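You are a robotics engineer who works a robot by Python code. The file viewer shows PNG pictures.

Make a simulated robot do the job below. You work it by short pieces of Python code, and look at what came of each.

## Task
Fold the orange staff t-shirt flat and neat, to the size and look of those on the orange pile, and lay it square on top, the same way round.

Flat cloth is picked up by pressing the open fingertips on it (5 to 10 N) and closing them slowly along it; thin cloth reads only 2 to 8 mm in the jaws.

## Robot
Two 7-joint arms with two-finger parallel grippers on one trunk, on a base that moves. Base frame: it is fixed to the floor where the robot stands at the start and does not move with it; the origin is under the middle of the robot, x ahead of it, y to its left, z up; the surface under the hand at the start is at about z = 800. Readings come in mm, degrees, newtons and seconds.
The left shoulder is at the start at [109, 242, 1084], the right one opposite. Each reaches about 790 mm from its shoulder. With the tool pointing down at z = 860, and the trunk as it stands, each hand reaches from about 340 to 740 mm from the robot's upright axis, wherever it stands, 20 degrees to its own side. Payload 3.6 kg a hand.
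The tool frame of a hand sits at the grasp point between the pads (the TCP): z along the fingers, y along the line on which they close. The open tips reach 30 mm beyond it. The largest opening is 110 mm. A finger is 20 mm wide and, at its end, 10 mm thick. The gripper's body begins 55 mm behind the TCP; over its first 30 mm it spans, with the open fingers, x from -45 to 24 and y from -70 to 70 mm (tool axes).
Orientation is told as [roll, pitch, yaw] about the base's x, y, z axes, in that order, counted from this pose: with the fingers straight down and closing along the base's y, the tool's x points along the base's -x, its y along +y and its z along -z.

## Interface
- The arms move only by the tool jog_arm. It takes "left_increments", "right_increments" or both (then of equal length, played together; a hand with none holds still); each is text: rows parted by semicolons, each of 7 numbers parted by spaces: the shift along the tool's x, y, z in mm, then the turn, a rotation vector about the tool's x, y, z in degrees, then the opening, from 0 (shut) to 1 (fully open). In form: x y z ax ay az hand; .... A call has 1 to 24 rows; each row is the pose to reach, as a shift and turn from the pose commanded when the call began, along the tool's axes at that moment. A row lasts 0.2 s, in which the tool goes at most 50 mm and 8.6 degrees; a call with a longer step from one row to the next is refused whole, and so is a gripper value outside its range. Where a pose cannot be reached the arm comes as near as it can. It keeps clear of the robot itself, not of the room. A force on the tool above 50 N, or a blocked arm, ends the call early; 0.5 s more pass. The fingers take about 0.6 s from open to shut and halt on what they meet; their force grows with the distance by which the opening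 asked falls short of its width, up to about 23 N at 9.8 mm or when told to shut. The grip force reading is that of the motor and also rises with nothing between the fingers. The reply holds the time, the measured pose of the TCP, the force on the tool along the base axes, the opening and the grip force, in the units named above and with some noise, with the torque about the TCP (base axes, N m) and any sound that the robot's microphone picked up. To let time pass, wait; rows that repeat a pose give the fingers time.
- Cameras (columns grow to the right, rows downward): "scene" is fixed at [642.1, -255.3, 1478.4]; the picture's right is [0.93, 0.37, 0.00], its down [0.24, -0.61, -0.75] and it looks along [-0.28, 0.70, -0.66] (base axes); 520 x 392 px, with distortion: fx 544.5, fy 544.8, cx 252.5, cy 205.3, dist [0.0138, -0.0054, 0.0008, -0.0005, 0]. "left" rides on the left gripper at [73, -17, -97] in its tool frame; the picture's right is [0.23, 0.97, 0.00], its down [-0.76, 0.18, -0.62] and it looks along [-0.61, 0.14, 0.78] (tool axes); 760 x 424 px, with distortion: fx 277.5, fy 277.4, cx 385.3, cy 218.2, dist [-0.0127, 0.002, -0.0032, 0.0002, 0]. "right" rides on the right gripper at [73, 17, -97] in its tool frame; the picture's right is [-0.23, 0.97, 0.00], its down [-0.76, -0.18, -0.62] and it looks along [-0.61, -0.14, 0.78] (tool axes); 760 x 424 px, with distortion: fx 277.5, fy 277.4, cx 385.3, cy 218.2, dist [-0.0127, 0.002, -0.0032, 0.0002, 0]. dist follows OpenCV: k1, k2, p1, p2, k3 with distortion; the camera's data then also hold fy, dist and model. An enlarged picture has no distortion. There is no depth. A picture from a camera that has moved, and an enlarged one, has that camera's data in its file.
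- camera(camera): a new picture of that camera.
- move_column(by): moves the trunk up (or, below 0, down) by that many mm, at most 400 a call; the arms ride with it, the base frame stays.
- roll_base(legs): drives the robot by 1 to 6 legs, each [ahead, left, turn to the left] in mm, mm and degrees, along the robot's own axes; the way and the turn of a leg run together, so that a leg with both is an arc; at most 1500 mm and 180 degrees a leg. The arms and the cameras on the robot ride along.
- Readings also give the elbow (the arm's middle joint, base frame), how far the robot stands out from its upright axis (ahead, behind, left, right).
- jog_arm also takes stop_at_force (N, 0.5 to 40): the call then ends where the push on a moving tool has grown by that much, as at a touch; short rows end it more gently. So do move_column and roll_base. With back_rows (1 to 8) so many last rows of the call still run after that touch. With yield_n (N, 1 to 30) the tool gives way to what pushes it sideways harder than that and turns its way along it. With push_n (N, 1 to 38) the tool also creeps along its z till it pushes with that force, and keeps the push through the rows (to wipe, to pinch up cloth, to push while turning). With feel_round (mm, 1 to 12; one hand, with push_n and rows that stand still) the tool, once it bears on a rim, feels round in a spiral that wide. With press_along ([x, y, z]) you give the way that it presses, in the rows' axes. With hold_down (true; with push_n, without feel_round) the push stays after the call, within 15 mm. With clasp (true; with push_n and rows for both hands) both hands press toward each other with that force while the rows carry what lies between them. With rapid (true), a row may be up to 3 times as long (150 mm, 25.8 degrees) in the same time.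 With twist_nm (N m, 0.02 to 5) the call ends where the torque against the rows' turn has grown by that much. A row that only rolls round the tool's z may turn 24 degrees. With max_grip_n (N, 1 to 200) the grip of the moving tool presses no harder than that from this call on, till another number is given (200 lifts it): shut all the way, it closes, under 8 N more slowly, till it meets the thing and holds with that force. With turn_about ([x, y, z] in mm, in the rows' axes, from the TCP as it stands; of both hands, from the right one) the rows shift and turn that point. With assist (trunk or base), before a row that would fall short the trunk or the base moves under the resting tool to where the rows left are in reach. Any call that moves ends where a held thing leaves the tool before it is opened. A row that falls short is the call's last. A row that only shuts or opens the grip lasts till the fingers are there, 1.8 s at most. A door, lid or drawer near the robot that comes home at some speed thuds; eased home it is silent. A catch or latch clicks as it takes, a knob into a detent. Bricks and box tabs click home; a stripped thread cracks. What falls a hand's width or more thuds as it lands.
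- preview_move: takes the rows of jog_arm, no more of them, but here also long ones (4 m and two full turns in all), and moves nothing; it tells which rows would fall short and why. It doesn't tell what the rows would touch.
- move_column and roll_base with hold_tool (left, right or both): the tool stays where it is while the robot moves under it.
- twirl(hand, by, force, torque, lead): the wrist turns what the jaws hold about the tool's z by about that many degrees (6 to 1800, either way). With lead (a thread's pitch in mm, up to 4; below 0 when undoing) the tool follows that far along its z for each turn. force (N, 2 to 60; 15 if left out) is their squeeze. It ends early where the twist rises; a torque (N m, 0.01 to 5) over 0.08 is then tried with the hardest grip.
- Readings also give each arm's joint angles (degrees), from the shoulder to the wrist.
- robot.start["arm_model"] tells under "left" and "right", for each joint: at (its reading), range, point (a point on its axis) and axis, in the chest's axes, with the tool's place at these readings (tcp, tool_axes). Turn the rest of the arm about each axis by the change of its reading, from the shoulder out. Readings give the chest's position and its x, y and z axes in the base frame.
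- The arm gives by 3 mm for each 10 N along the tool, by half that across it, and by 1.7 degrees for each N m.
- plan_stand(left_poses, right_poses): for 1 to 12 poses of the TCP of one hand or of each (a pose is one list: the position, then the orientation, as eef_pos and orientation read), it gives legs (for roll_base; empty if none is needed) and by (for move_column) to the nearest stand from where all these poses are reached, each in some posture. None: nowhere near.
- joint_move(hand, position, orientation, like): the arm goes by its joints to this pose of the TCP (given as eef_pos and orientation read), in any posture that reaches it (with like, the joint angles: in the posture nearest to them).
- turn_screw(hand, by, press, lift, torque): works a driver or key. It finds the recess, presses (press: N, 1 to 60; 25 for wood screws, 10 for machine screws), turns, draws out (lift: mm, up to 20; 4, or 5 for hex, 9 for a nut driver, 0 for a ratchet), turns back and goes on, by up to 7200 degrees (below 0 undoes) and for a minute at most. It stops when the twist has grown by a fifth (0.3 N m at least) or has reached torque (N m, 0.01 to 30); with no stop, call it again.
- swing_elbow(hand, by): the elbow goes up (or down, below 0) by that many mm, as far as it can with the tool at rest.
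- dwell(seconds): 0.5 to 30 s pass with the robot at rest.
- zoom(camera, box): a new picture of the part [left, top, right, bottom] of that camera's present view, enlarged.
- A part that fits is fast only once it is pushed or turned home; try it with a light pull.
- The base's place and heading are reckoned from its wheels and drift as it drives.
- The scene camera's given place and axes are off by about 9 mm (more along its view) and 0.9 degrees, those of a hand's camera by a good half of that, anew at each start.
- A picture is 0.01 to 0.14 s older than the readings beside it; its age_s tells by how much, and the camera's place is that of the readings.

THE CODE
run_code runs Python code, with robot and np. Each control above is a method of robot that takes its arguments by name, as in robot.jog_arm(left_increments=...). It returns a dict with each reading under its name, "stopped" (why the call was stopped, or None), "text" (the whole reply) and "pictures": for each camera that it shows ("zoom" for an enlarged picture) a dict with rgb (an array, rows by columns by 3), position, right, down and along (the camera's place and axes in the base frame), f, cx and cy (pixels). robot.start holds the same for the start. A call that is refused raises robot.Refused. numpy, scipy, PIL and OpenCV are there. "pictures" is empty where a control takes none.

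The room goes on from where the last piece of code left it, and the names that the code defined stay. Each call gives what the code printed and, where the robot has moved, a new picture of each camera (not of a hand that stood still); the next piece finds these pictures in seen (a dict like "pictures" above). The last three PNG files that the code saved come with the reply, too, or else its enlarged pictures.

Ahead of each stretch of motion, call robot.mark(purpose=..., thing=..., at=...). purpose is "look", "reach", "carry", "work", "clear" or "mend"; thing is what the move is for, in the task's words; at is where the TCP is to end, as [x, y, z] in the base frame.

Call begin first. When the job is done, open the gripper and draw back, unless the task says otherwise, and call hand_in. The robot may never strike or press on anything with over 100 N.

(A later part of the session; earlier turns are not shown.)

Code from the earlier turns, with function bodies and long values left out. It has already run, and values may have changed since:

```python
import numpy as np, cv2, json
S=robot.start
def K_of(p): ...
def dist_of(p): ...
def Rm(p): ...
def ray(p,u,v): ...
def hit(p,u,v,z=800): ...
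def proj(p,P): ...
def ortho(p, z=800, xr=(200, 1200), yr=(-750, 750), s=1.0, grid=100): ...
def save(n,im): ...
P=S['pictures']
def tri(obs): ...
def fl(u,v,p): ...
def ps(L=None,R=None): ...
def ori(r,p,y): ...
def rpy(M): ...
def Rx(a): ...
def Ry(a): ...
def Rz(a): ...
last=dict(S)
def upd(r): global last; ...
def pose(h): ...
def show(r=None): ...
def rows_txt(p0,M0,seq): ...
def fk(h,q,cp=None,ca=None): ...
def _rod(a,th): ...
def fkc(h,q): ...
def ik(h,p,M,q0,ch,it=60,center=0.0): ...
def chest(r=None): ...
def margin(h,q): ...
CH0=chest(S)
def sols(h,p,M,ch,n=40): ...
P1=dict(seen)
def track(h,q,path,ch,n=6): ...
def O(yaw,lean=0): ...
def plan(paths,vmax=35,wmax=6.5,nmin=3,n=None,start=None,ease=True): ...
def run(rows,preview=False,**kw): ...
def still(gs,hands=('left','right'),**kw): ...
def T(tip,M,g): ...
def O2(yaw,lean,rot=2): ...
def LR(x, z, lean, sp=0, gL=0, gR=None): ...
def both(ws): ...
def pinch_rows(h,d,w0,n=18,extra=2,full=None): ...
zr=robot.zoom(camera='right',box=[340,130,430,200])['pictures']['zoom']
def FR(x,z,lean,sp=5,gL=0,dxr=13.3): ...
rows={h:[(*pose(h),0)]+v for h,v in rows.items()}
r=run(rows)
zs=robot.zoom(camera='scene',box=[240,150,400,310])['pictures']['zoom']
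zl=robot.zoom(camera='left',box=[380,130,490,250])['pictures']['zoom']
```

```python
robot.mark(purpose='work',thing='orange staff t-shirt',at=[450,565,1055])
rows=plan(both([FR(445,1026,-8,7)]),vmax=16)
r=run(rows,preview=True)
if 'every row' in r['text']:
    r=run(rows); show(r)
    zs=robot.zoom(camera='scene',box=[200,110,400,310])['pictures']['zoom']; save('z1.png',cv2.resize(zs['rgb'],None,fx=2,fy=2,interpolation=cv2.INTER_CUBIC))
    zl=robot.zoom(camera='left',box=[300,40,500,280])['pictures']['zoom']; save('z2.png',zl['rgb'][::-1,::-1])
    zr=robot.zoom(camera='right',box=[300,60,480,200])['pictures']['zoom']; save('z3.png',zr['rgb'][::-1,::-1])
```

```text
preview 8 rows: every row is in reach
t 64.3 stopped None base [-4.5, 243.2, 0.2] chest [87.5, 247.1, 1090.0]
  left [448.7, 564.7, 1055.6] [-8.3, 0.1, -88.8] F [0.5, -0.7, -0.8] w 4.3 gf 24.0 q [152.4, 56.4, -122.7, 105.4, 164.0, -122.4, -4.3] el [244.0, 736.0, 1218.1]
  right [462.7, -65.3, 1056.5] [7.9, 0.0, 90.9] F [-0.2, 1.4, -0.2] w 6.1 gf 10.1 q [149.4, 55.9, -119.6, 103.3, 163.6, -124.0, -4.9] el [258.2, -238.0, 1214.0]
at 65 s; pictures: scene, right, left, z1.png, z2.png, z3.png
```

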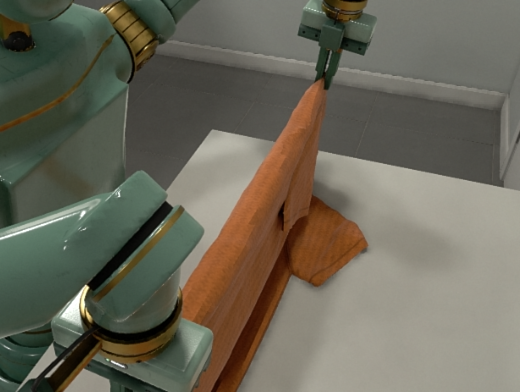

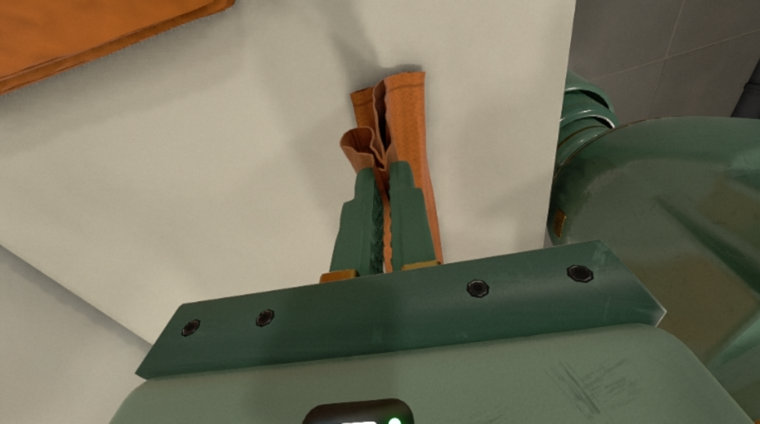

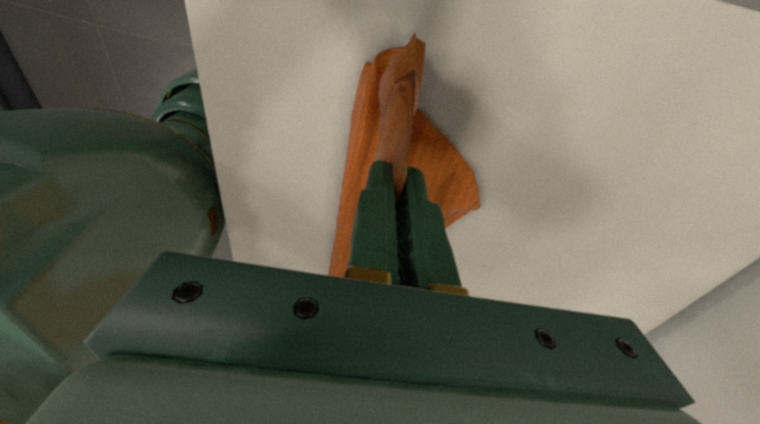

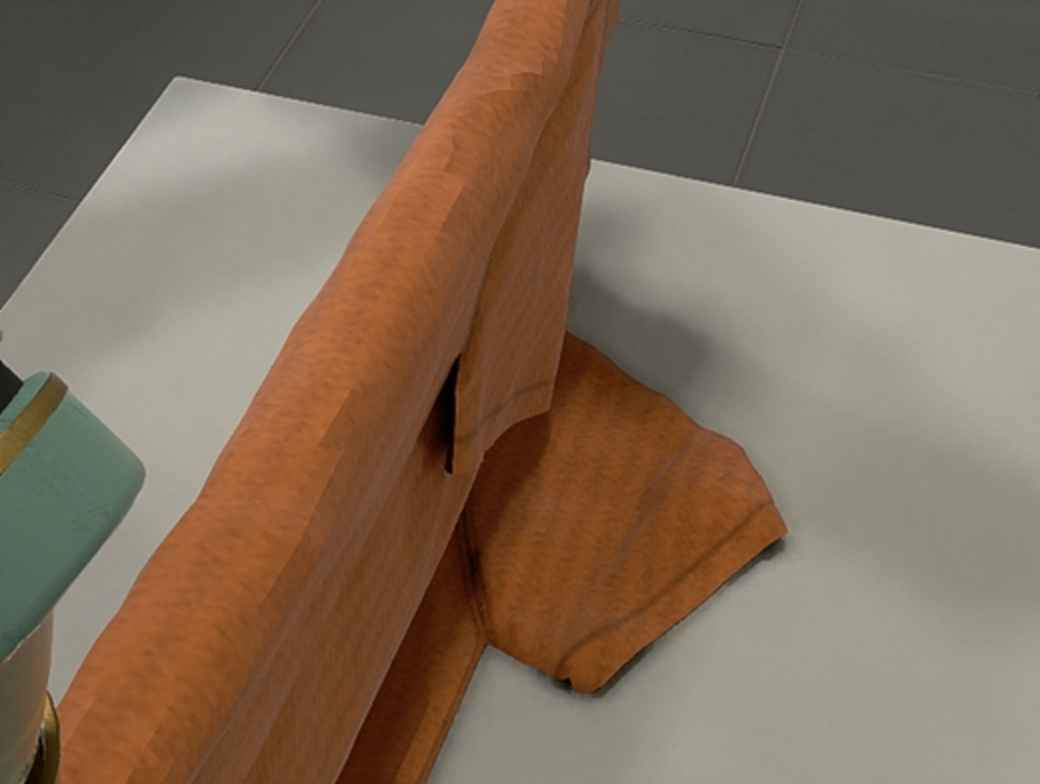

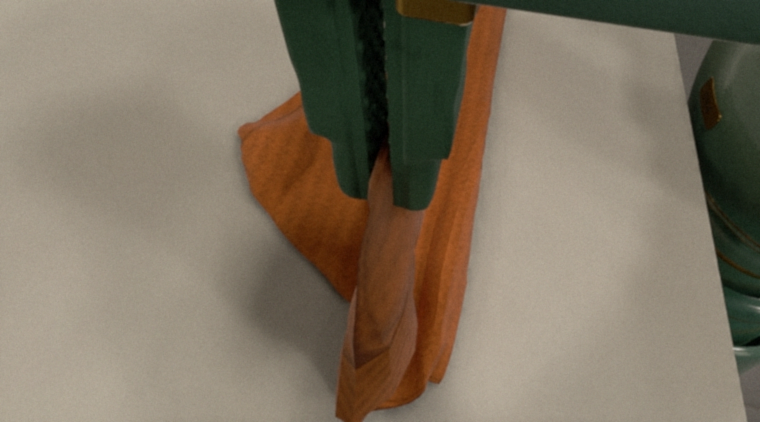

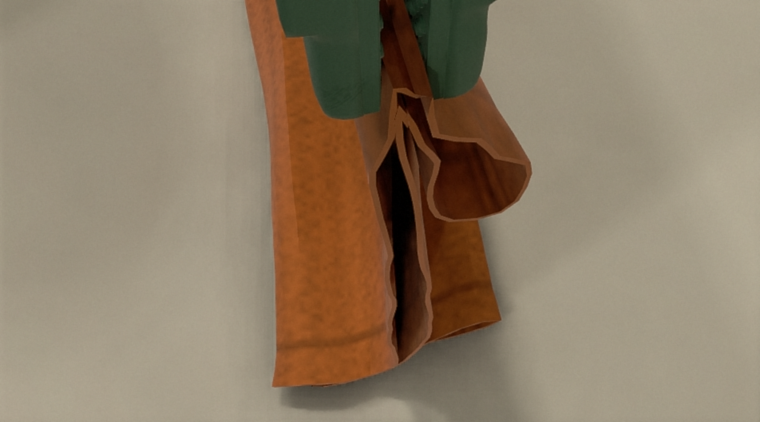

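```python
robot.mark(purpose='work',thing='orange staff t-shirt',at=[648,566,841])
full=plan(both([FR(472,1003,-10,7),FR(548,915,-14,7),FR(575,878,-14,7),FR(645,811,-7,6)]),vmax=20); r=run(full,preview=True)
if 'every row' in r['text']:
    rows=plan(both([FR(472,1003,-10,7),FR(548,915,-14,7),FR(570,885,-14,7)]),vmax=18)
    r=run(rows); show(r)
    zs=robot.zoom(camera='scene',box=[240,130,440,330])['pictures']['zoom']; save('z1.png',cv2.resize(zs['rgb'],None,fx=2,fy=2,interpolation=cv2.INTER_CUBIC))
    zr=robot.zoom(camera='right',box=[300,60,580,220])['pictures']['zoom']; save('z3.png',zr['rgb'][::-1,::-1])
```

```text
preview 17 rows: every row is in reach
t 68.0 stopped None base [-4.6, 243.2, 0.2] chest [87.9, 247.3, 1089.2]
  left [578.0, 567.6, 914.9] [-13.7, 0.0, -88.8] F [0.5, -0.5, 0.0] w 4.3 gf 22.7 q [118.7, 40.1, -112.9, 70.4, 149.1, -114.2, -24.8] el [354.0, 671.0, 1137.0]
  right [590.7, -64.4, 913.4] [14.1, 0.1, 91.3] F [-0.2, 1.3, 0.0] w 5.9 gf 9.7 q [118.1, 38.0, -113.3, 67.1, 149.7, -115.0, -27.3] el [367.1, -163.0, 1135.9]
at 69 s; pictures: scene, right, left, z1.png, z3.png
```

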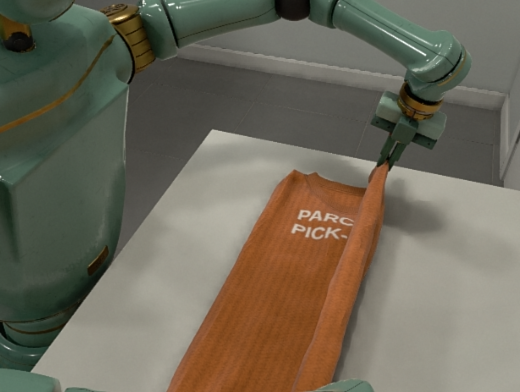

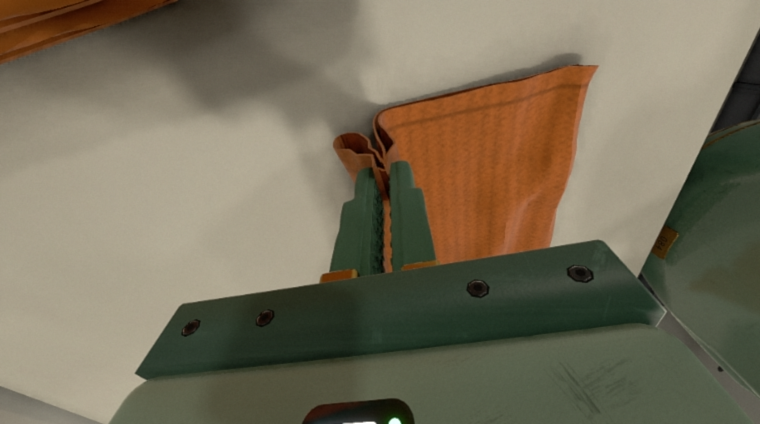

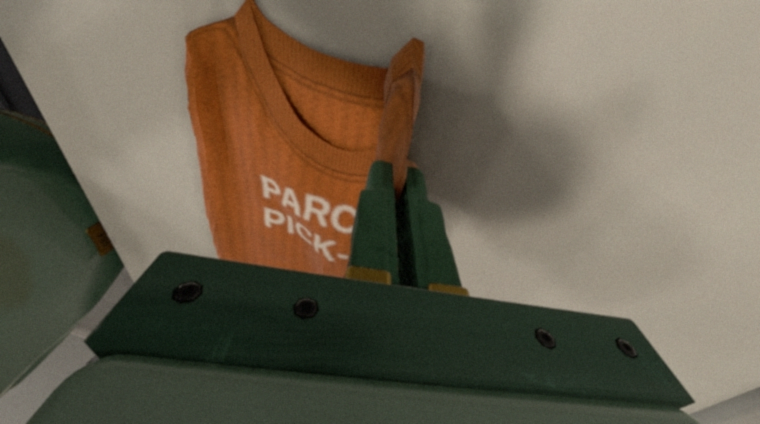

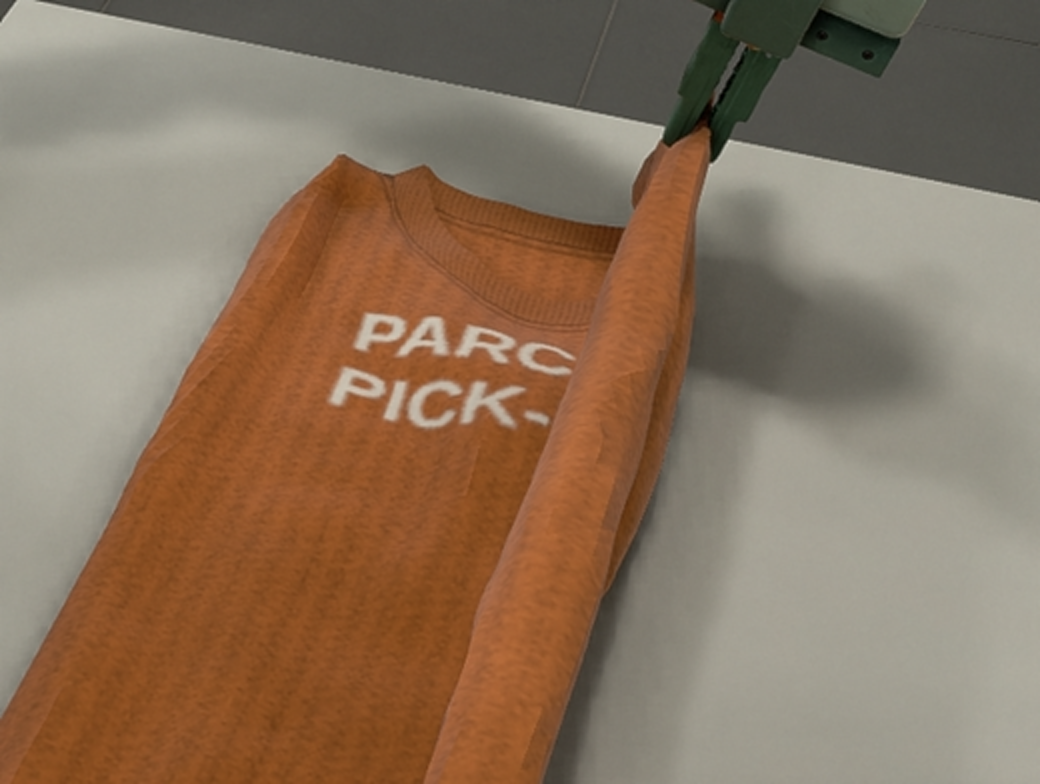

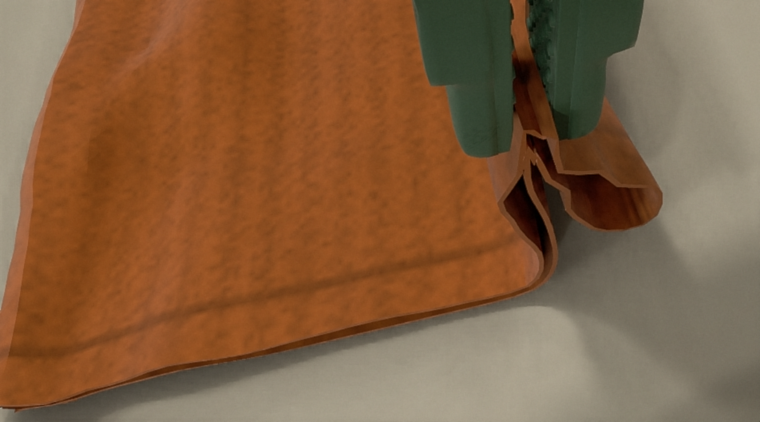

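```python
def hity(p,u,v,y):
    d=ray(p,u,v); o=np.array(p['position'],float); return o+d*(y-o[1])/d[1]
pr,Mr=pose('right'); print('tip',pr+30*Mr[:,2])
for y in(-80,-76):
    print(y,[hity(zr,*fl(u,v,zr),y).round()[[0,2]].tolist() for u,v in((530,135),(562,170),(612,173),(645,188),(661,205),(645,225),(610,230),(575,218),(550,180),(555,260),(520,295),(300,345))])
```

```text
tip [583.4 -64.6 884.3]
-80 [[586.0, 902.0], [588.0, 885.0], [597.0, 877.0], [602.0, 864.0], [605.0, 852.0], [600.0, 842.0], [592.0, 846.0], [586.0, 859.0], [585.0, 882.0], [577.0, 836.0], [563.0, 817.0], [507.0, 829.0]]
-76 [[585.0, 894.0], [588.0, 876.0], [597.0, 867.0], [603.0, 854.0], [605.0, 840.0], [600.0, 830.0], [592.0, 834.0], [585.0, 848.0], [584.0, 873.0], [575.0, 824.0], [560.0, 804.0], [500.0, 817.0]]
at 69 s; pictures: none, as the robot has not moved
```

```python
rows=plan(both([FR(580,860,-21,7),FR(612,840,-16,7),FR(646,812,-8,6)]),vmax=12); r=run(rows,preview=True)
if 'every row' in r['text']:
    r=run(rows); show(r)
    zr=robot.zoom(camera='right',box=[300,60,580,220])['pictures']['zoom']; save('z3.png',zr['rgb'][::-1,::-1])
    save('o_scene.png',ortho(seen['scene'],z=810,xr=(300,800),yr=(0,720),s=1.5,grid=50))
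```

```text
preview 11 rows: every row is in reach
t 71.1 stopped None base [-4.6, 243.2, 0.2] chest [88.2, 247.4, 1088.8]
  left [650.6, 567.9, 841.4] [-8.0, 0.1, -88.7] F [0.1, -0.5, 0.1] w 4.3 gf 23.0 q [105.6, 27.3, -108.7, 43.4, 138.8, -104.2, -42.1] el [393.9, 609.8, 1081.1]
  right [664.0, -61.0, 841.8] [8.4, 0.0, 91.2] F [-0.4, 0.9, 0.1] w 5.9 gf 10.0 q [102.9, 23.9, -102.5, 36.3, 136.2, -108.5, -44.3] el [405.9, -93.1, 1070.0]
at 71 s; pictures: scene, right, left, z3.png, o_scene.png
```

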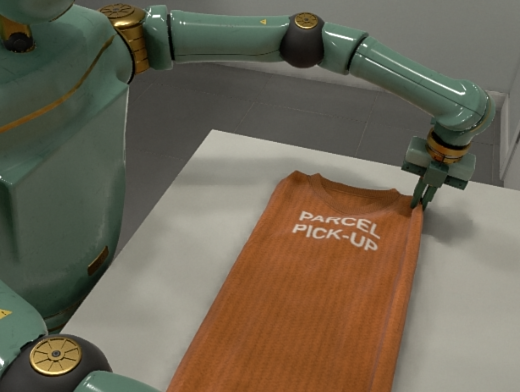

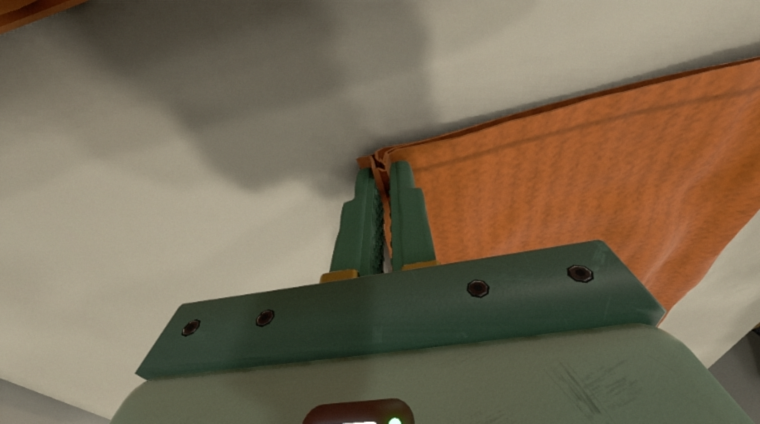

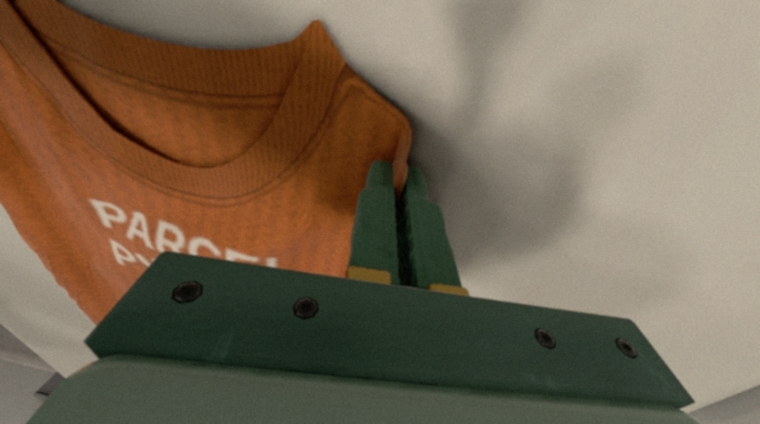

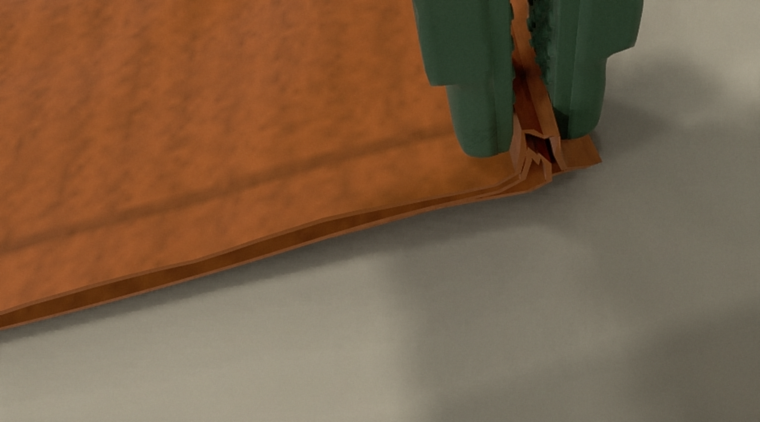

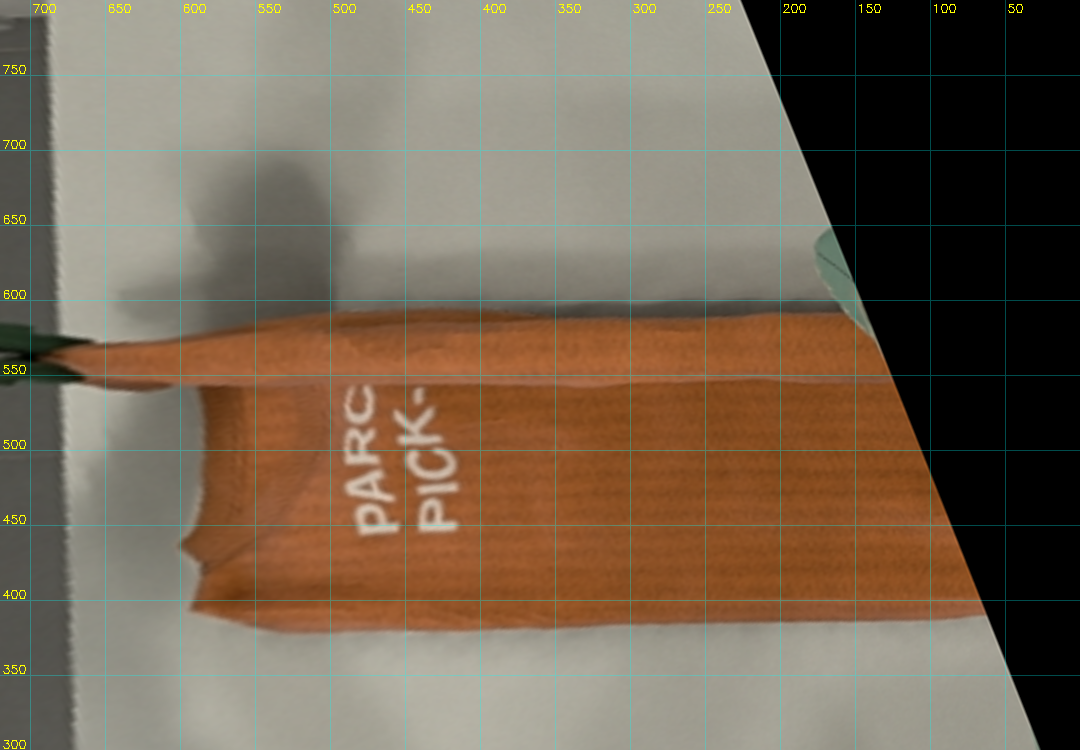

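```python
robot.mark(purpose='clear',thing='orange staff t-shirt',at=[675,568,915])
rows=plan(both([FR(651,814,-6,6,gL=0.15),FR(668,817,-1,6,gL=0.42),FR(690,821,6,6,gL=0.45),FR(690,845,8,6,gL=0.5),FR(670,890,8,6,gL=0.6)]),vmax=12,ease=False); r=run(rows,preview=True)
if 'every row' in r['text']:
    r=run(rows); show(r)
```

```text
preview 10 rows: every row is in reach
t 73.8 stopped None base [-4.6, 243.2, 0.2] chest [88.4, 246.9, 1088.3]
  left [665.2, 568.7, 919.7] [7.9, -0.1, -89.1] F [-0.1, -0.2, 0.2] w 66.2 gf 0.1 q [115.3, 37.9, -105.9, 64.1, 126.5, -93.7, -36.4] el [363.9, 660.0, 1124.9]
  right [677.2, -60.7, 919.5] [-8.4, 0.1, 91.3] F [-0.2, -0.1, -0.3] w 66.4 gf 0.0 q [113.4, 36.5, -102.7, 61.9, 124.9, -94.9, -37.6] el [375.0, -154.9, 1118.9]
at 74 s; pictures: scene, right, left
```

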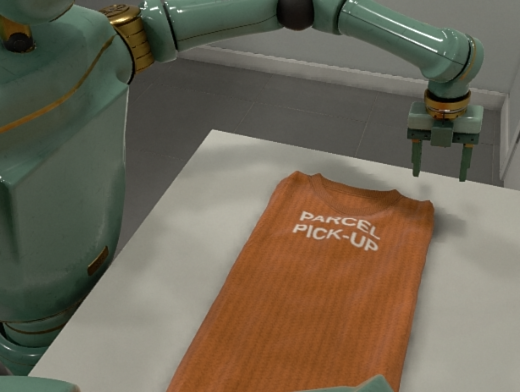

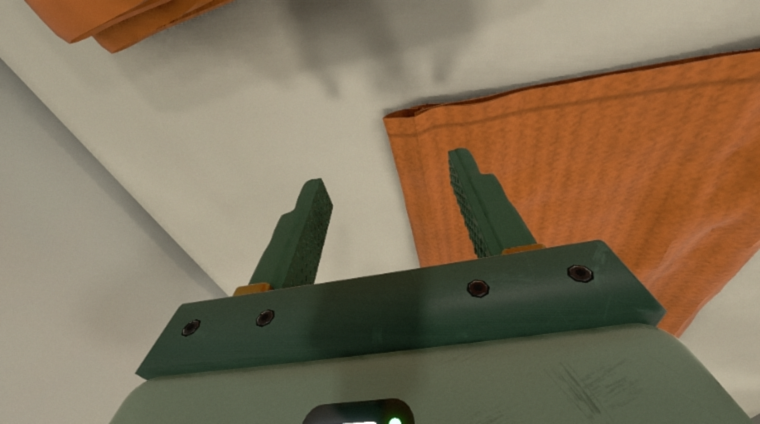

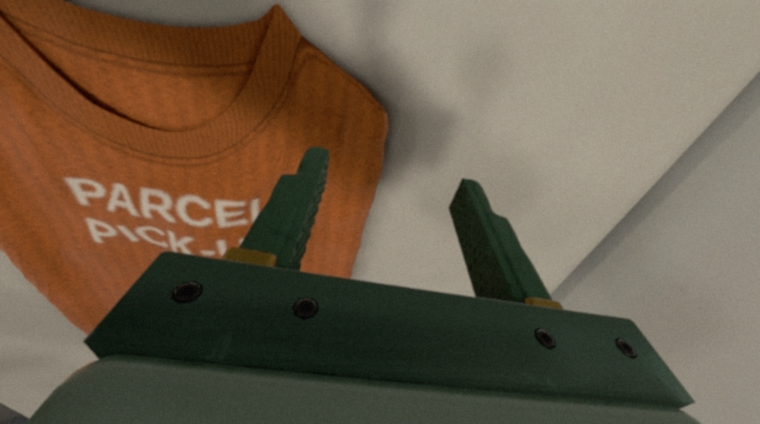

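```python
P4=dict(seen)
save('o_scene.png',ortho(P4['scene'],z=810,xr=(300,800),yr=(0,720),s=1.5,grid=50))
save('o_h.png',np.hstack([ortho(P4['left'],z=812,xr=(300,920),yr=(250,680),s=1.5,grid=50),ortho(P4['right'],z=806,xr=(300,920),yr=(-220,250),s=1.5,grid=50)]))
zs=robot.zoom(camera='scene',box=[150,150,470,392])['pictures']['zoom']; save('z1.png',cv2.resize(zs['rgb'],None,fx=2,fy=2,interpolation=cv2.INTER_CUBIC))
print('far tip',tri([(P4['scene'],396,189),(P4['left'],276,5)]))
print('far shoulder',tri([(P4['scene'],429,200),(P4['left'],386,110)]))
print('P',tri([(P4['scene'],304,211),(P4['left'],65,178)]))
```

```text
far tip (array([598.5, 622.2, 796.9]), [2.0, 2.0])
far shoulder (array([668.4, 582.4, 822.8]), [7.5, 7.5])
P (array([451.6, 480.7, 807.4]), [0.8, 0.8])
at 74 s; pictures: o_scene.png, o_h.png, z1.png
```

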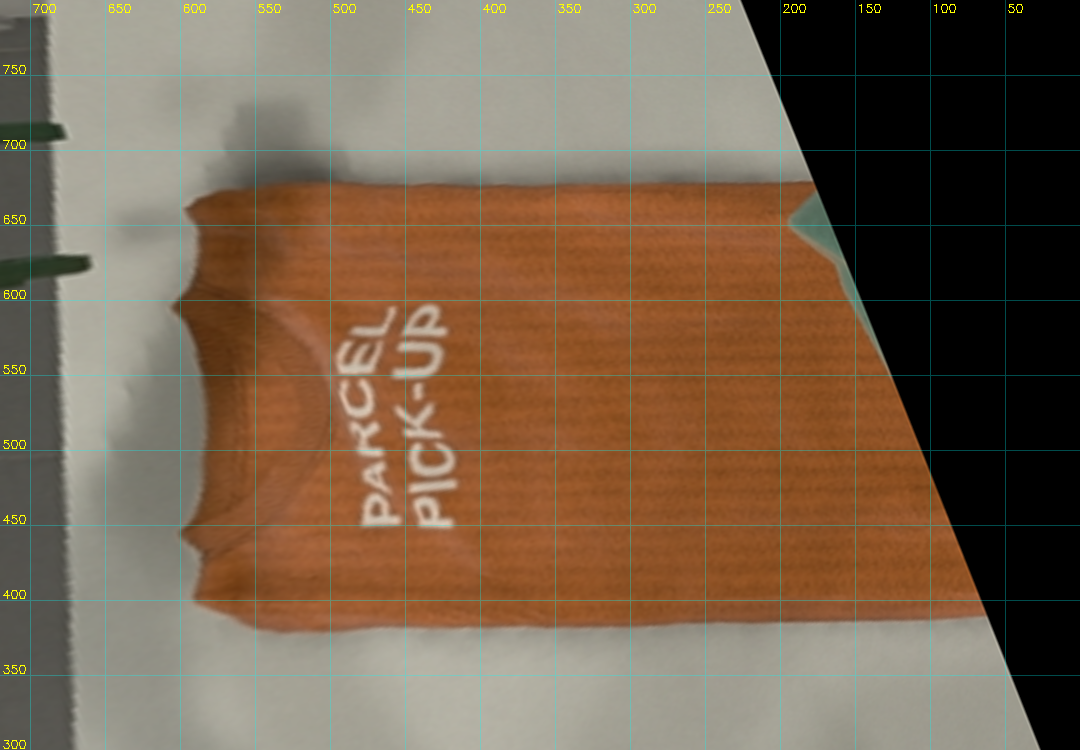

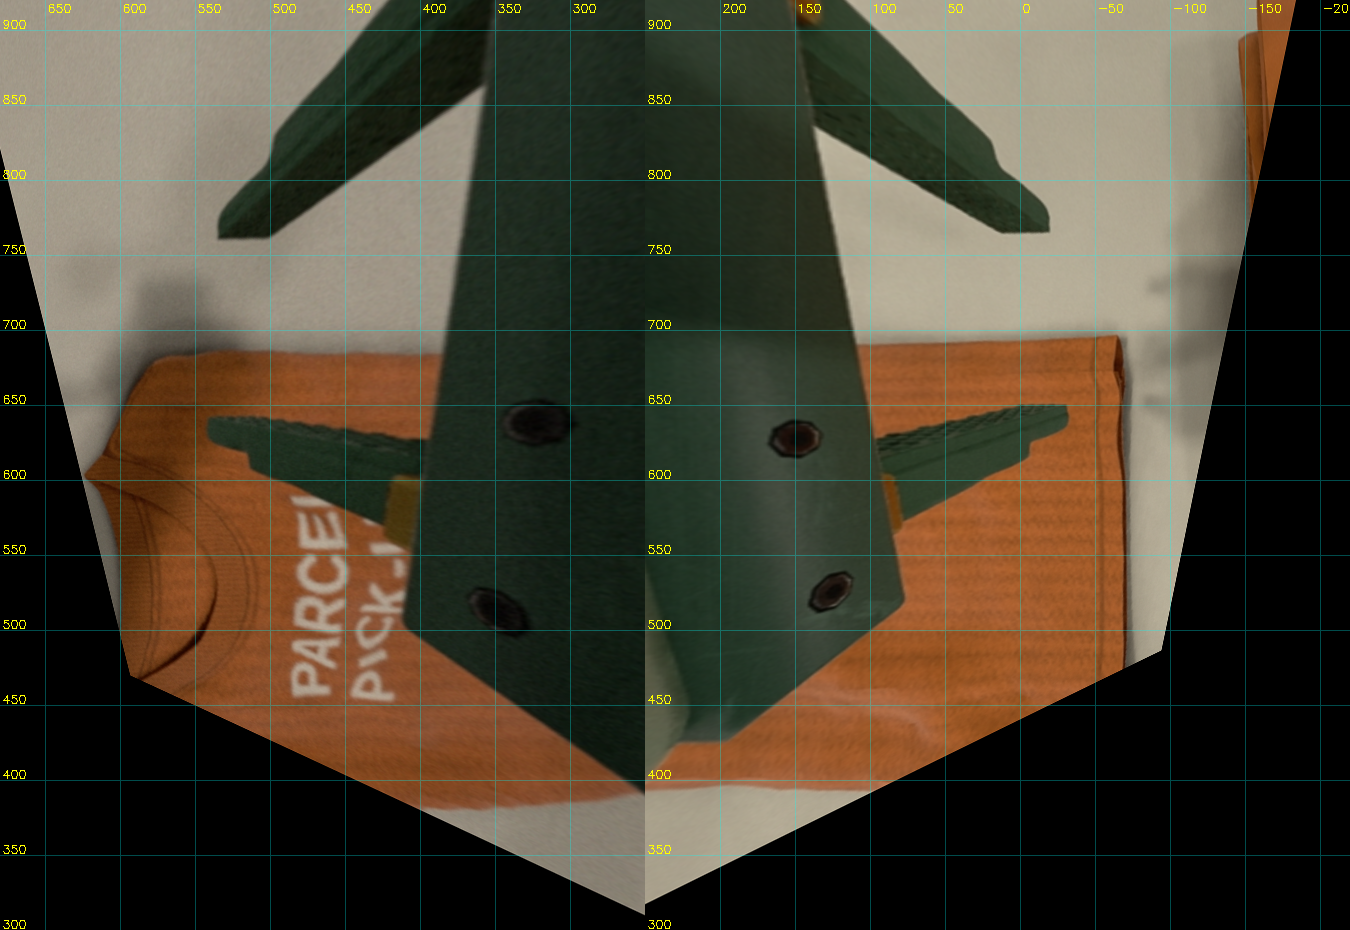

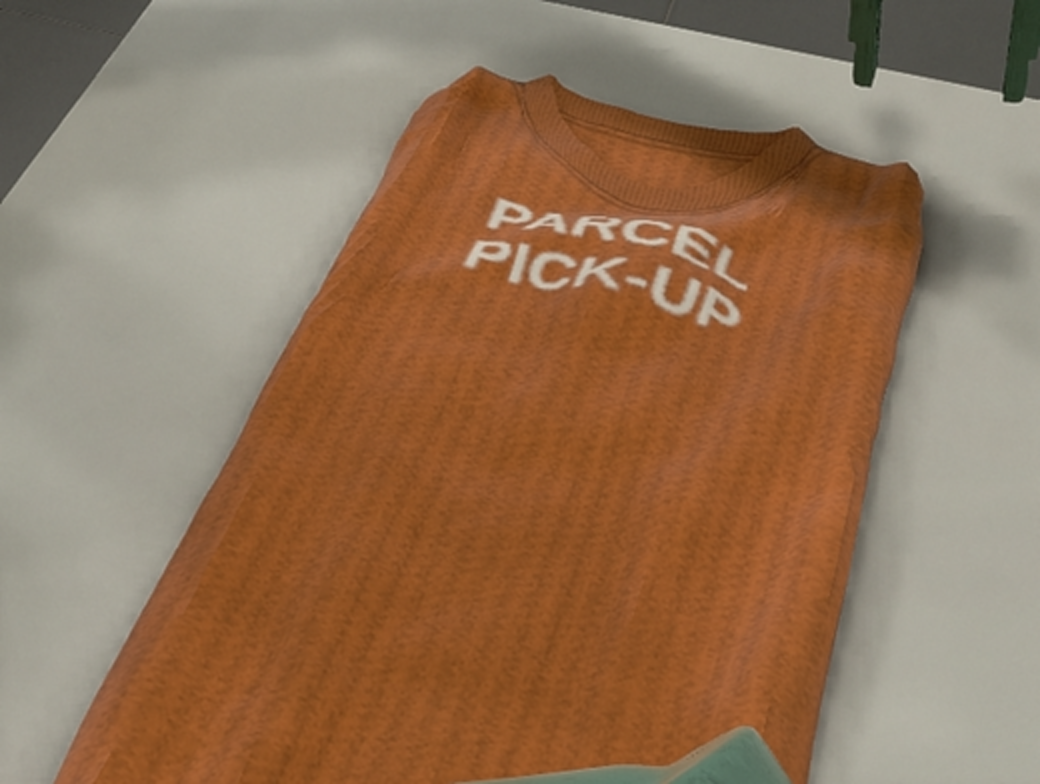

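```python
def crop(p,box,k=4):
    im=p['rgb'][box[1]:box[3],box[0]:box[2]]; return cv2.resize(im,None,fx=k,fy=k,interpolation=cv2.INTER_CUBIC)
save('z1.png',crop(P['right'],[0,80,240,400],3)); save('z2.png',crop(P1['right'],[0,180,240,400],4))
def PP(tip,M): p,M,_=T(tip,M,0); return [float(x) for x in (*p,*rpy(M))]
for xt,lean in((850,35),(850,45),(860,50),(830,30)):
    print(xt,lean,ps([PP([xt-6,-168,872],O2(-90,lean,3)),PP([700,-176,1030],O2(-90,lean,3))],[PP([xt+6,-411,872],O2(90,lean,3)),PP([712,-419,1030],O2(90,lean,3))]))
print(ps([PP([658,262,800],O(180))],[PP([415,262,800],O(0))]))
print(ps([PP([658,262,800],O(180)),PP([640,262,1150],O(180))],[PP([415,262,800],O(0)),PP([397,262,1150],O(0))]))
```

```text
850 35 (None, None)
850 45 (None, None)
860 50 (None, None)
830 30 (None, None)
([[75.0, 75.0, 0.0], [0.0, 0.0, -30.0]], 100.0)
([[75.0, 75.0, 0.0], [0.0, 0.0, -30.0]], 100.0)
at 74 s; pictures: scene, z1.png, z2.png
```

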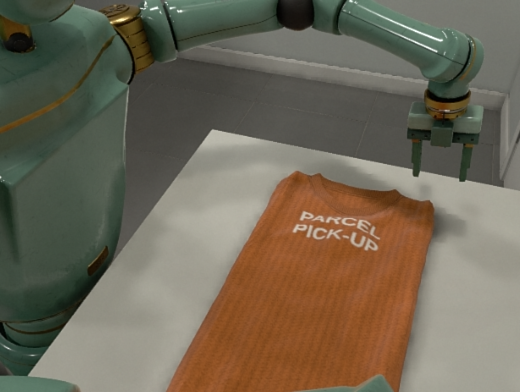

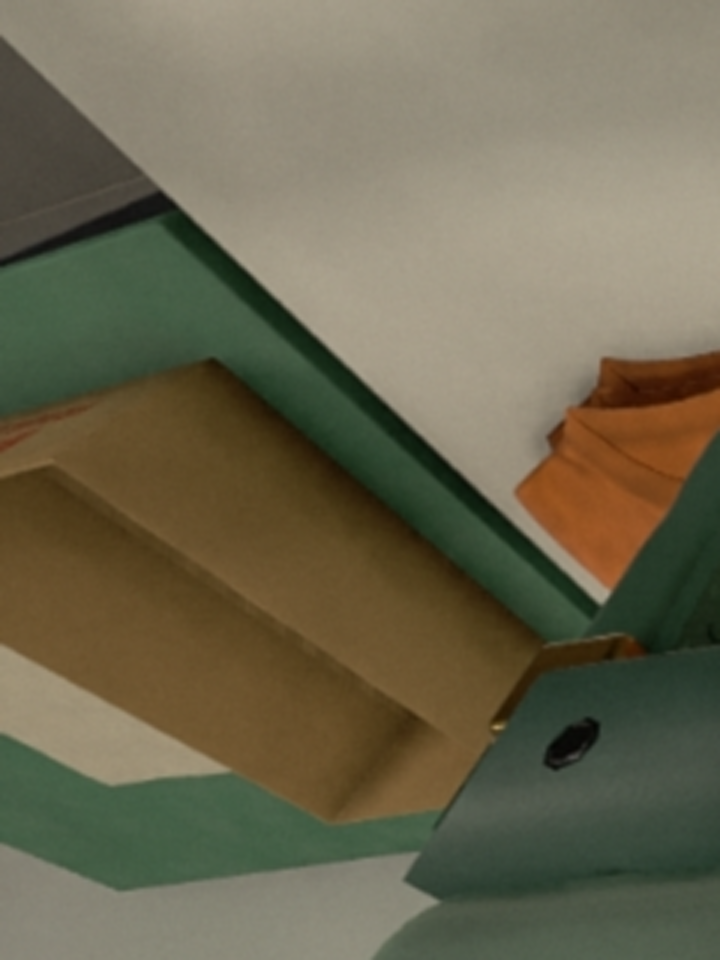

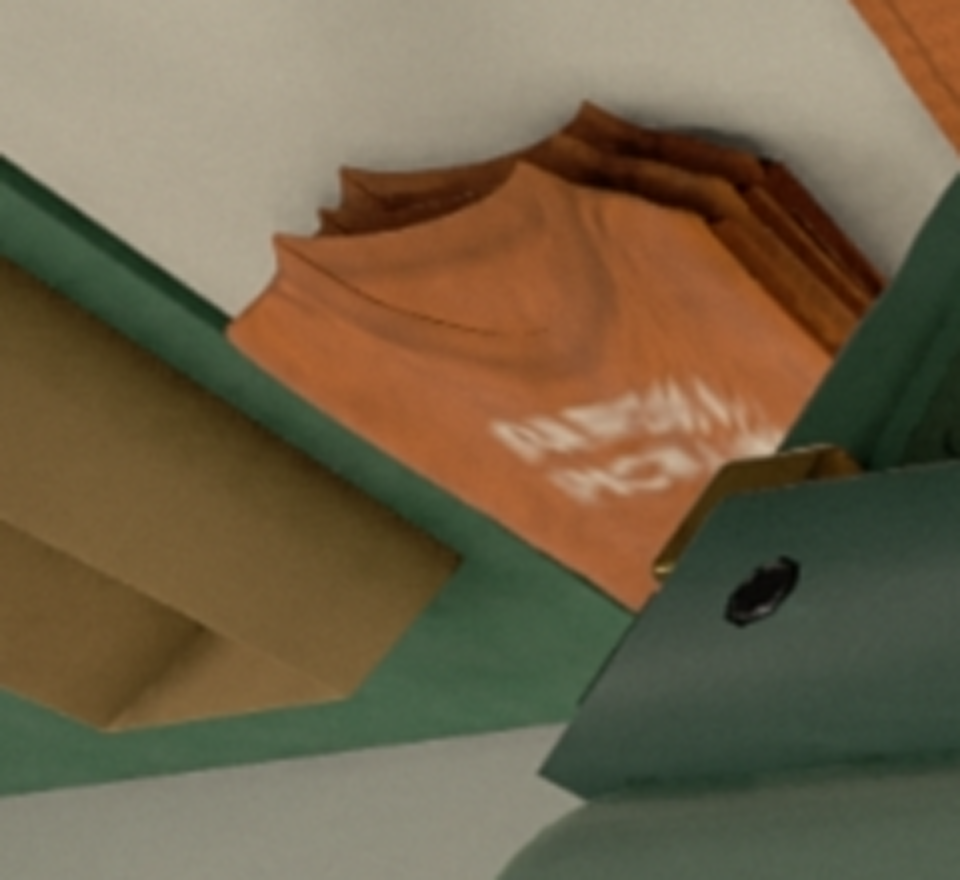

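```python
print('box corner',tri([(P['right'],335/3,80+820/3),(P1['right'],108/4,180+730/4)]))
for z in(800,830): print(z,hit(P['right'],213/3,80+358/3,z).round(),hit(P1['right'],462/4,180+562/4,z).round(),hit(P['right'],165/3,80+215/3,z).round())
for z in(900,950,1000): print(z,hit(P['right'],50/3,80+463/3,z).round(),hit(P1['right'],352/4,180+695/4,z).round())
for yc in(250,100,0,-100,-200,-290):
    out=[]
    for xt,lean in((850,35),(850,50),(780,50)):
        out.append(ps([PP([xt,yc+121,872],O2(-90,lean,0))],[PP([xt,yc-121,872],O2(90,lean,0))]))
    print(yc,out)
```

```text
box corner (array([ 820.8, -771.4,  901.4]), [0.6, 0.6])
800 [ 482. -609.  800.] [ 832. -608.  800.] [ 402. -549.  800.]
830 [ 471. -564.  830.] [ 796. -544.  830.] [ 398. -508.  830.]
900 [ 479. -598.  900.] [ 817. -581.  900.]
950 [ 457. -499.  950.] [ 738. -444.  950.]
1000 [ 434. -400. 1000.] [ 660. -307. 1000.]
250 [([], -200.0), ([], -200.0), ([], -100.0)]
100 [(None, None), ([], -200.0), ([], -200.0)]
0 [(None, None), (None, None), ([[75.0, -225.0, 0.0]], 100.0)]
-100 [(None, None), (None, None), ([[75.0, -300.0, 0.0]], 100.0)]
-200 [(None, None), (None, None), ([[75.0, -450.0, 0.0]], 100.0)]
-290 [(None, None), (None, None), ([[75.0, -525.0, 0.0]], 100.0)]
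at 74 s; pictures: scene
```

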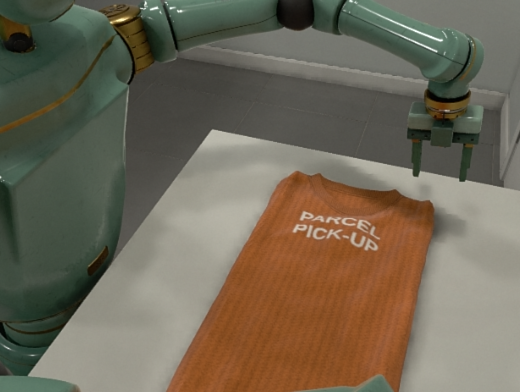

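```python
def camof(h,p,o):
    ref=S['pictures'][h]; p0=np.array(S[h+'_eef_pos']); M0=ori(*S[h+'_orientation']); M=ori(*o) if np.size(o)==3 else o; D=M@M0.T
    q={k:ref[k] for k in('f','fy','cx','cy','dist')}
    q['position']=np.array(p)+D@(ref['position']-p0)
    for k in('right','down','along'): q[k]=D@ref[k]
    return q
cl=camof('left',[448.7,564.7,1055.6],[-8.3,0.1,-88.8]); cr=camof('right',[462.7,-65.3,1056.5],[7.9,0,90.9])
B,res=tri([(cl,215,220),(cr,560,222),(P4['scene'],98,260)]); print('badge',B,res)
cp,ca=chest(); print('in chest axes',ca.T@(B-cp))
for y in(247,320):
  print(y,[ (ca.T@(hity(P4['scene'],u,v,y)-cp)).round()[[0,2]].tolist() for u,v in((128,85),(126,150),(125,200),(119,243),(100,285))])
print('left cam silhouette')
for y in(247,190):
  print(y,[ (ca.T@(hity(cl,u,v,y)-cp)).round()[[0,2]].tolist() for u,v in((205,165),(222,200),(223,230),(212,255),(190,265))])
print('table edge',hit(cl,200,90).round(),hit(cl,230,250).round(),hit(cr,574,20).round(),hit(cr,548,240).round())
zs=robot.zoom(camera='scene',box=[0,0,260,392])['pictures']['zoom']; save('z1.png',cv2.resize(zs['rgb'],None,fx=2,fy=2,interpolation=cv2.INTER_CUBIC))
```

```text
badge [161.3 245.6 796.2] [2.6, 3.1, 3.6]
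in chest axes [ 143.7   -1.9 -264.6]
247 [[167.0, 107.0], [172.0, 3.0], [178.0, -94.0], [175.0, -199.0], [146.0, -342.0]]
320 [[128.0, 48.0], [134.0, -72.0], [141.0, -183.0], [138.0, -303.0], [104.0, -467.0]]
left cam silhouette
247 [[68.0, -442.0], [139.0, -325.0], [167.0, -241.0], [169.0, -180.0], [146.0, -156.0]]
190 [[29.0, -529.0], [111.0, -396.0], [143.0, -299.0], [146.0, -229.0], [119.0, -202.0]]
table edge [177. 484. 800.] [189. 181. 800.] [203. -72. 800.] [180. 286. 800.]
at 74 s; pictures: z1.png
```

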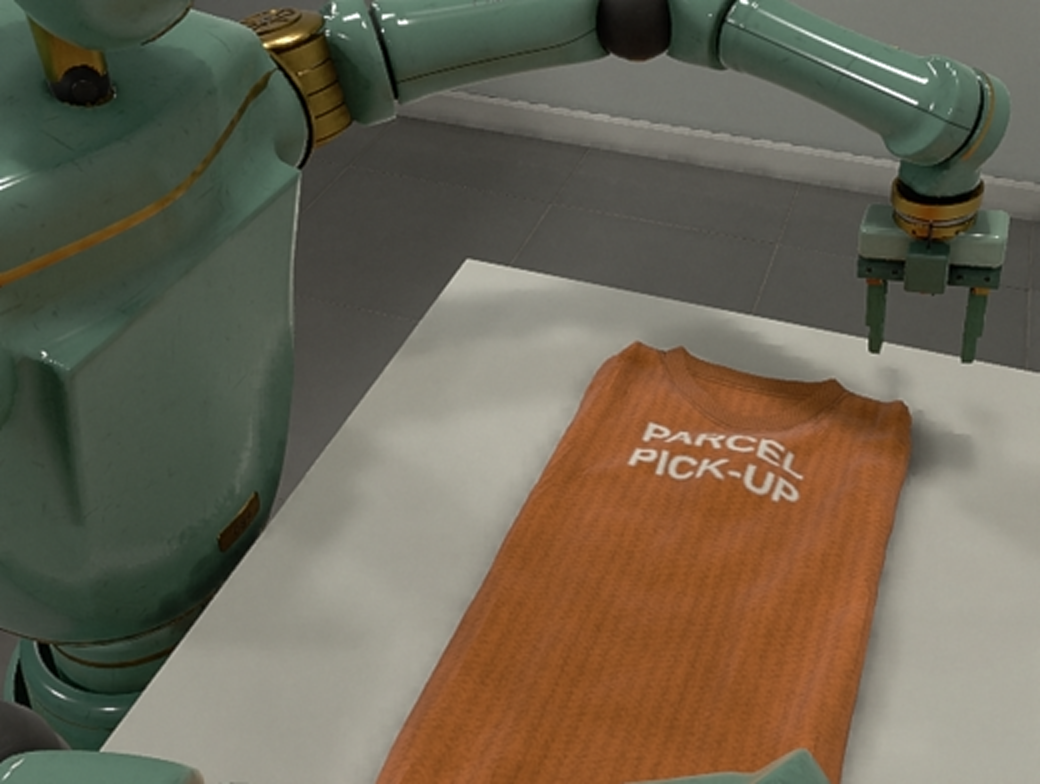

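```python
def PAIR(c,phi,lean,half=121.5,gg=0):
    e=Rz(phi)@np.array([1.,0,0]); c=np.array(c,float)
    return T(c+half*e,O2(-90,lean,phi-90),gg),T(c-half*e,O2(90,lean,phi-90),gg)
CH=chest()
for yb in(130,90):
    ch=(CH[0]+[5,yb-247,0],CH[1])
    ws=[PAIR([536,260,890],1,0),PAIR([536,260,801],1,0),PAIR([530,258,1000],1,0),PAIR([510,245,1110],8,0),PAIR([495,215,1165],30,5),PAIR([480,160,1200],65,15),PAIR([475,yb,1215],92,25)]
    for i,h in enumerate(('left','right')):
        q=np.array(last[h+'_joint angles']); path=[pose(h)]+[(w[i][0],w[i][1]) for w in ws]
        path[0]=(path[0][0]+[5,yb-247,0],path[0][1])
        for x in track(h,q,path,ch)[1:]: print(yb,h,*x)
ch=(np.array([108.,-300,1089]),Rz(2.5)@CH0[1])
ws=[PAIR([475,-310,1215],93,25),PAIR([520,-308,1195],93,25),PAIR([700,-298,1030],93,35),PAIR([862,-289,880],93,47),PAIR([872,-289,915],93,60)]
for i,h in enumerate(('left','right')):
    for x in track(h,[130,60,-90,110,130,-115,0],[(w[i][0],w[i][1]) for w in ws],ch): print(h,*x)
```

```text
130 left [657. 262. 920.] [ 102.   14.  -79.   55.  123. -120.  -98.] 0.0 0.0 [ 419.  423. 1077.]
130 left [657. 262. 831.] [  92.   13.  -76.   54.  110. -112. -104.] 0.0 0.0 [ 414.  418. 1021.]
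130 left [ 651.  260. 1030.] [ 116.   12.  -83.   50.  140. -132.  -93.] 0.0 0.0 [ 415.  410. 1148.]
130 left [ 630.  262. 1140.] [ 129.    7.  -89.   39.  161. -146.  -80.] 0.0 0.0 [ 394.  384. 1217.]
130 left [ 599.  278. 1195.] [ 136.   15.  -90.   48.  164. -146.  -53.] 17.2 5.6 [ 372.  424. 1248.]
130 left [ 524.  273. 1229.] [ 145.   29.  -88.   79.  162. -130.  -13.] 0.0 0.0 [ 328.  496. 1272.]
130 left [ 458.  251. 1242.] [ 154.   30.  -88.   97.  158. -127.   27.] 0.0 0.0 [ 294.  501. 1302.]
130 right [415. 258. 920.] [ 113.   -9.  -94.   86.  131. -103.  127.] 0.0 0.0 [ 413.  -31. 1129.]
130 right [415. 258. 831.] [  99.   -9.  -96.   85.  117. -102.  126.] 0.0 0.0 [ 415.  -30. 1051.]
130 right [ 409.  256. 1030.] [ 127.   -9.  -87.   82.  148. -112.  128.] 0.0 0.0 [ 394.  -32. 1199.]
130 right [ 390.  228. 1140.] [ 138.   -5.  -81.   78.  164. -126.  127.] 10.2 3.1 [ 366.  -52. 1260.]
130 right [ 388.  157. 1195.] [ 154.    4.  -90.   81.  164. -131.   98.] 61.9 19.2 [ 316. -104. 1323.]
130 right [ 422.   53. 1229.] [ 163.   20.  -99.   91.  164. -128.   51.] 37.5 11.6 [ 278. -188. 1340.]
130 right [ 467.    8. 1242.] [ 153.   31.  -87.   96.  157. -127.   22.] 0.0 0.0 [ 302. -245. 1296.]
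90 left [657. 262. 920.] [ 102.   20.  -79.   59.  124. -120. -101.] 0.0 0.0 [ 413.  413. 1077.]
90 left [657. 262. 831.] [  91.   19.  -75.   57.  110. -112. -107.] 0.0 0.0 [ 408.  408. 1021.]
90 left [ 651.  260. 1030.] [ 116.   18.  -85.   53.  141. -131.  -95.] 0.0 0.0 [ 409.  401. 1149.]
90 left [ 630.  262. 1140.] [ 131.   13.  -92.   43.  162. -144.  -83.] 0.0 0.0 [ 389.  377. 1220.]
90 left [ 599.  278. 1195.] [ 138.   20.  -93.   50.  164. -145.  -57.] 20.4 6.6 [ 364.  412. 1250.]
90 left [ 524.  273. 1229.] [ 147.   34.  -91.   80.  163. -130.  -16.] 0.0 0.0 [ 314.  482. 1268.]
90 left [ 458.  211. 1242.] [ 154.   30.  -88.   97.  158. -127.   27.] 0.0 0.0 [ 294.  461. 1302.]
90 right [415. 258. 920.] [ 111.  -17.  -91.   76.  131. -107.  126.] 0.0 0.0 [ 401.  -31. 1115.]
90 right [415. 258. 831.] [  96.  -17.  -93.   75.  116. -106.  125.] 0.0 0.0 [ 399.  -31. 1039.]
90 right [ 409.  256. 1030.] [ 125.  -17.  -85.   71.  148. -116.  128.] 0.0 0.0 [ 384.  -31. 1187.]
90 right [ 390.  228. 1140.] [ 137.  -14.  -79.   68.  164. -130.  128.] 7.4 2.3 [ 359.  -48. 1249.]
90 right [ 388.  157. 1195.] [ 152.   -3.  -87.   73.  164. -135.  102.] 60.6 19.0 [ 323. -103. 1312.]
90 right [ 422.   53. 1229.] [ 160.   13.  -96.   86.  164. -130.   55.] 37.6 11.7 [ 291. -192. 1339.]
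90 right [ 467.  -32. 1242.] [ 153.   31.  -87.   96.  157. -127.   22.] 0.0 0.0 [ 302. -285. 1296.]
left [ 456. -189. 1242.] [ 154.   27.  -86.   97.  159. -127.   29.] 0.0 0.0 [ 298.   64. 1308.]
left [ 501. -187. 1222.] [ 148.   26.  -87.   93.  151. -125.   24.] 0.0 0.0 [ 322.   59. 1289.]
left [ 676. -178. 1055.] [ 116.   22.  -83.   84.  101. -103.    4.] 0.0 0.0 [ 405.   47. 1146.]
left [ 834. -169.  900.] [ 95.   1. -75.  32.  60. -59. -33.] 0.0 0.0 [ 426.  -69. 1041.]
left [ 840. -169.  930.] [ 92.   7. -74.  46.  41. -56. -20.] 0.0 0.0 [ 423.  -36. 1026.]
right [ 469. -432. 1242.] [ 155.   35.  -88.  101.  160. -128.   24.] 0.0 0.0 [ 315. -690. 1295.]
right [ 514. -430. 1222.] [ 149.   34.  -88.   97.  152. -125.   18.] 0.0 0.0 [ 339. -682. 1278.]
right [ 689. -420. 1055.] [ 114.   30.  -82.   87.  100. -102.   -2.] 0.0 0.0 [ 423. -658. 1138.]
right [ 846. -411.  900.] [ 94.   8. -73.  38.  61. -59. -37.] 0.0 0.0 [ 447. -544. 1034.]
right [ 852. -412.  930.] [ 90.  13. -70.  51.  42. -55. -25.] 0.0 0.0 [ 442. -572. 1018.]
at 74 s; pictures: none, as the robot has not moved
```

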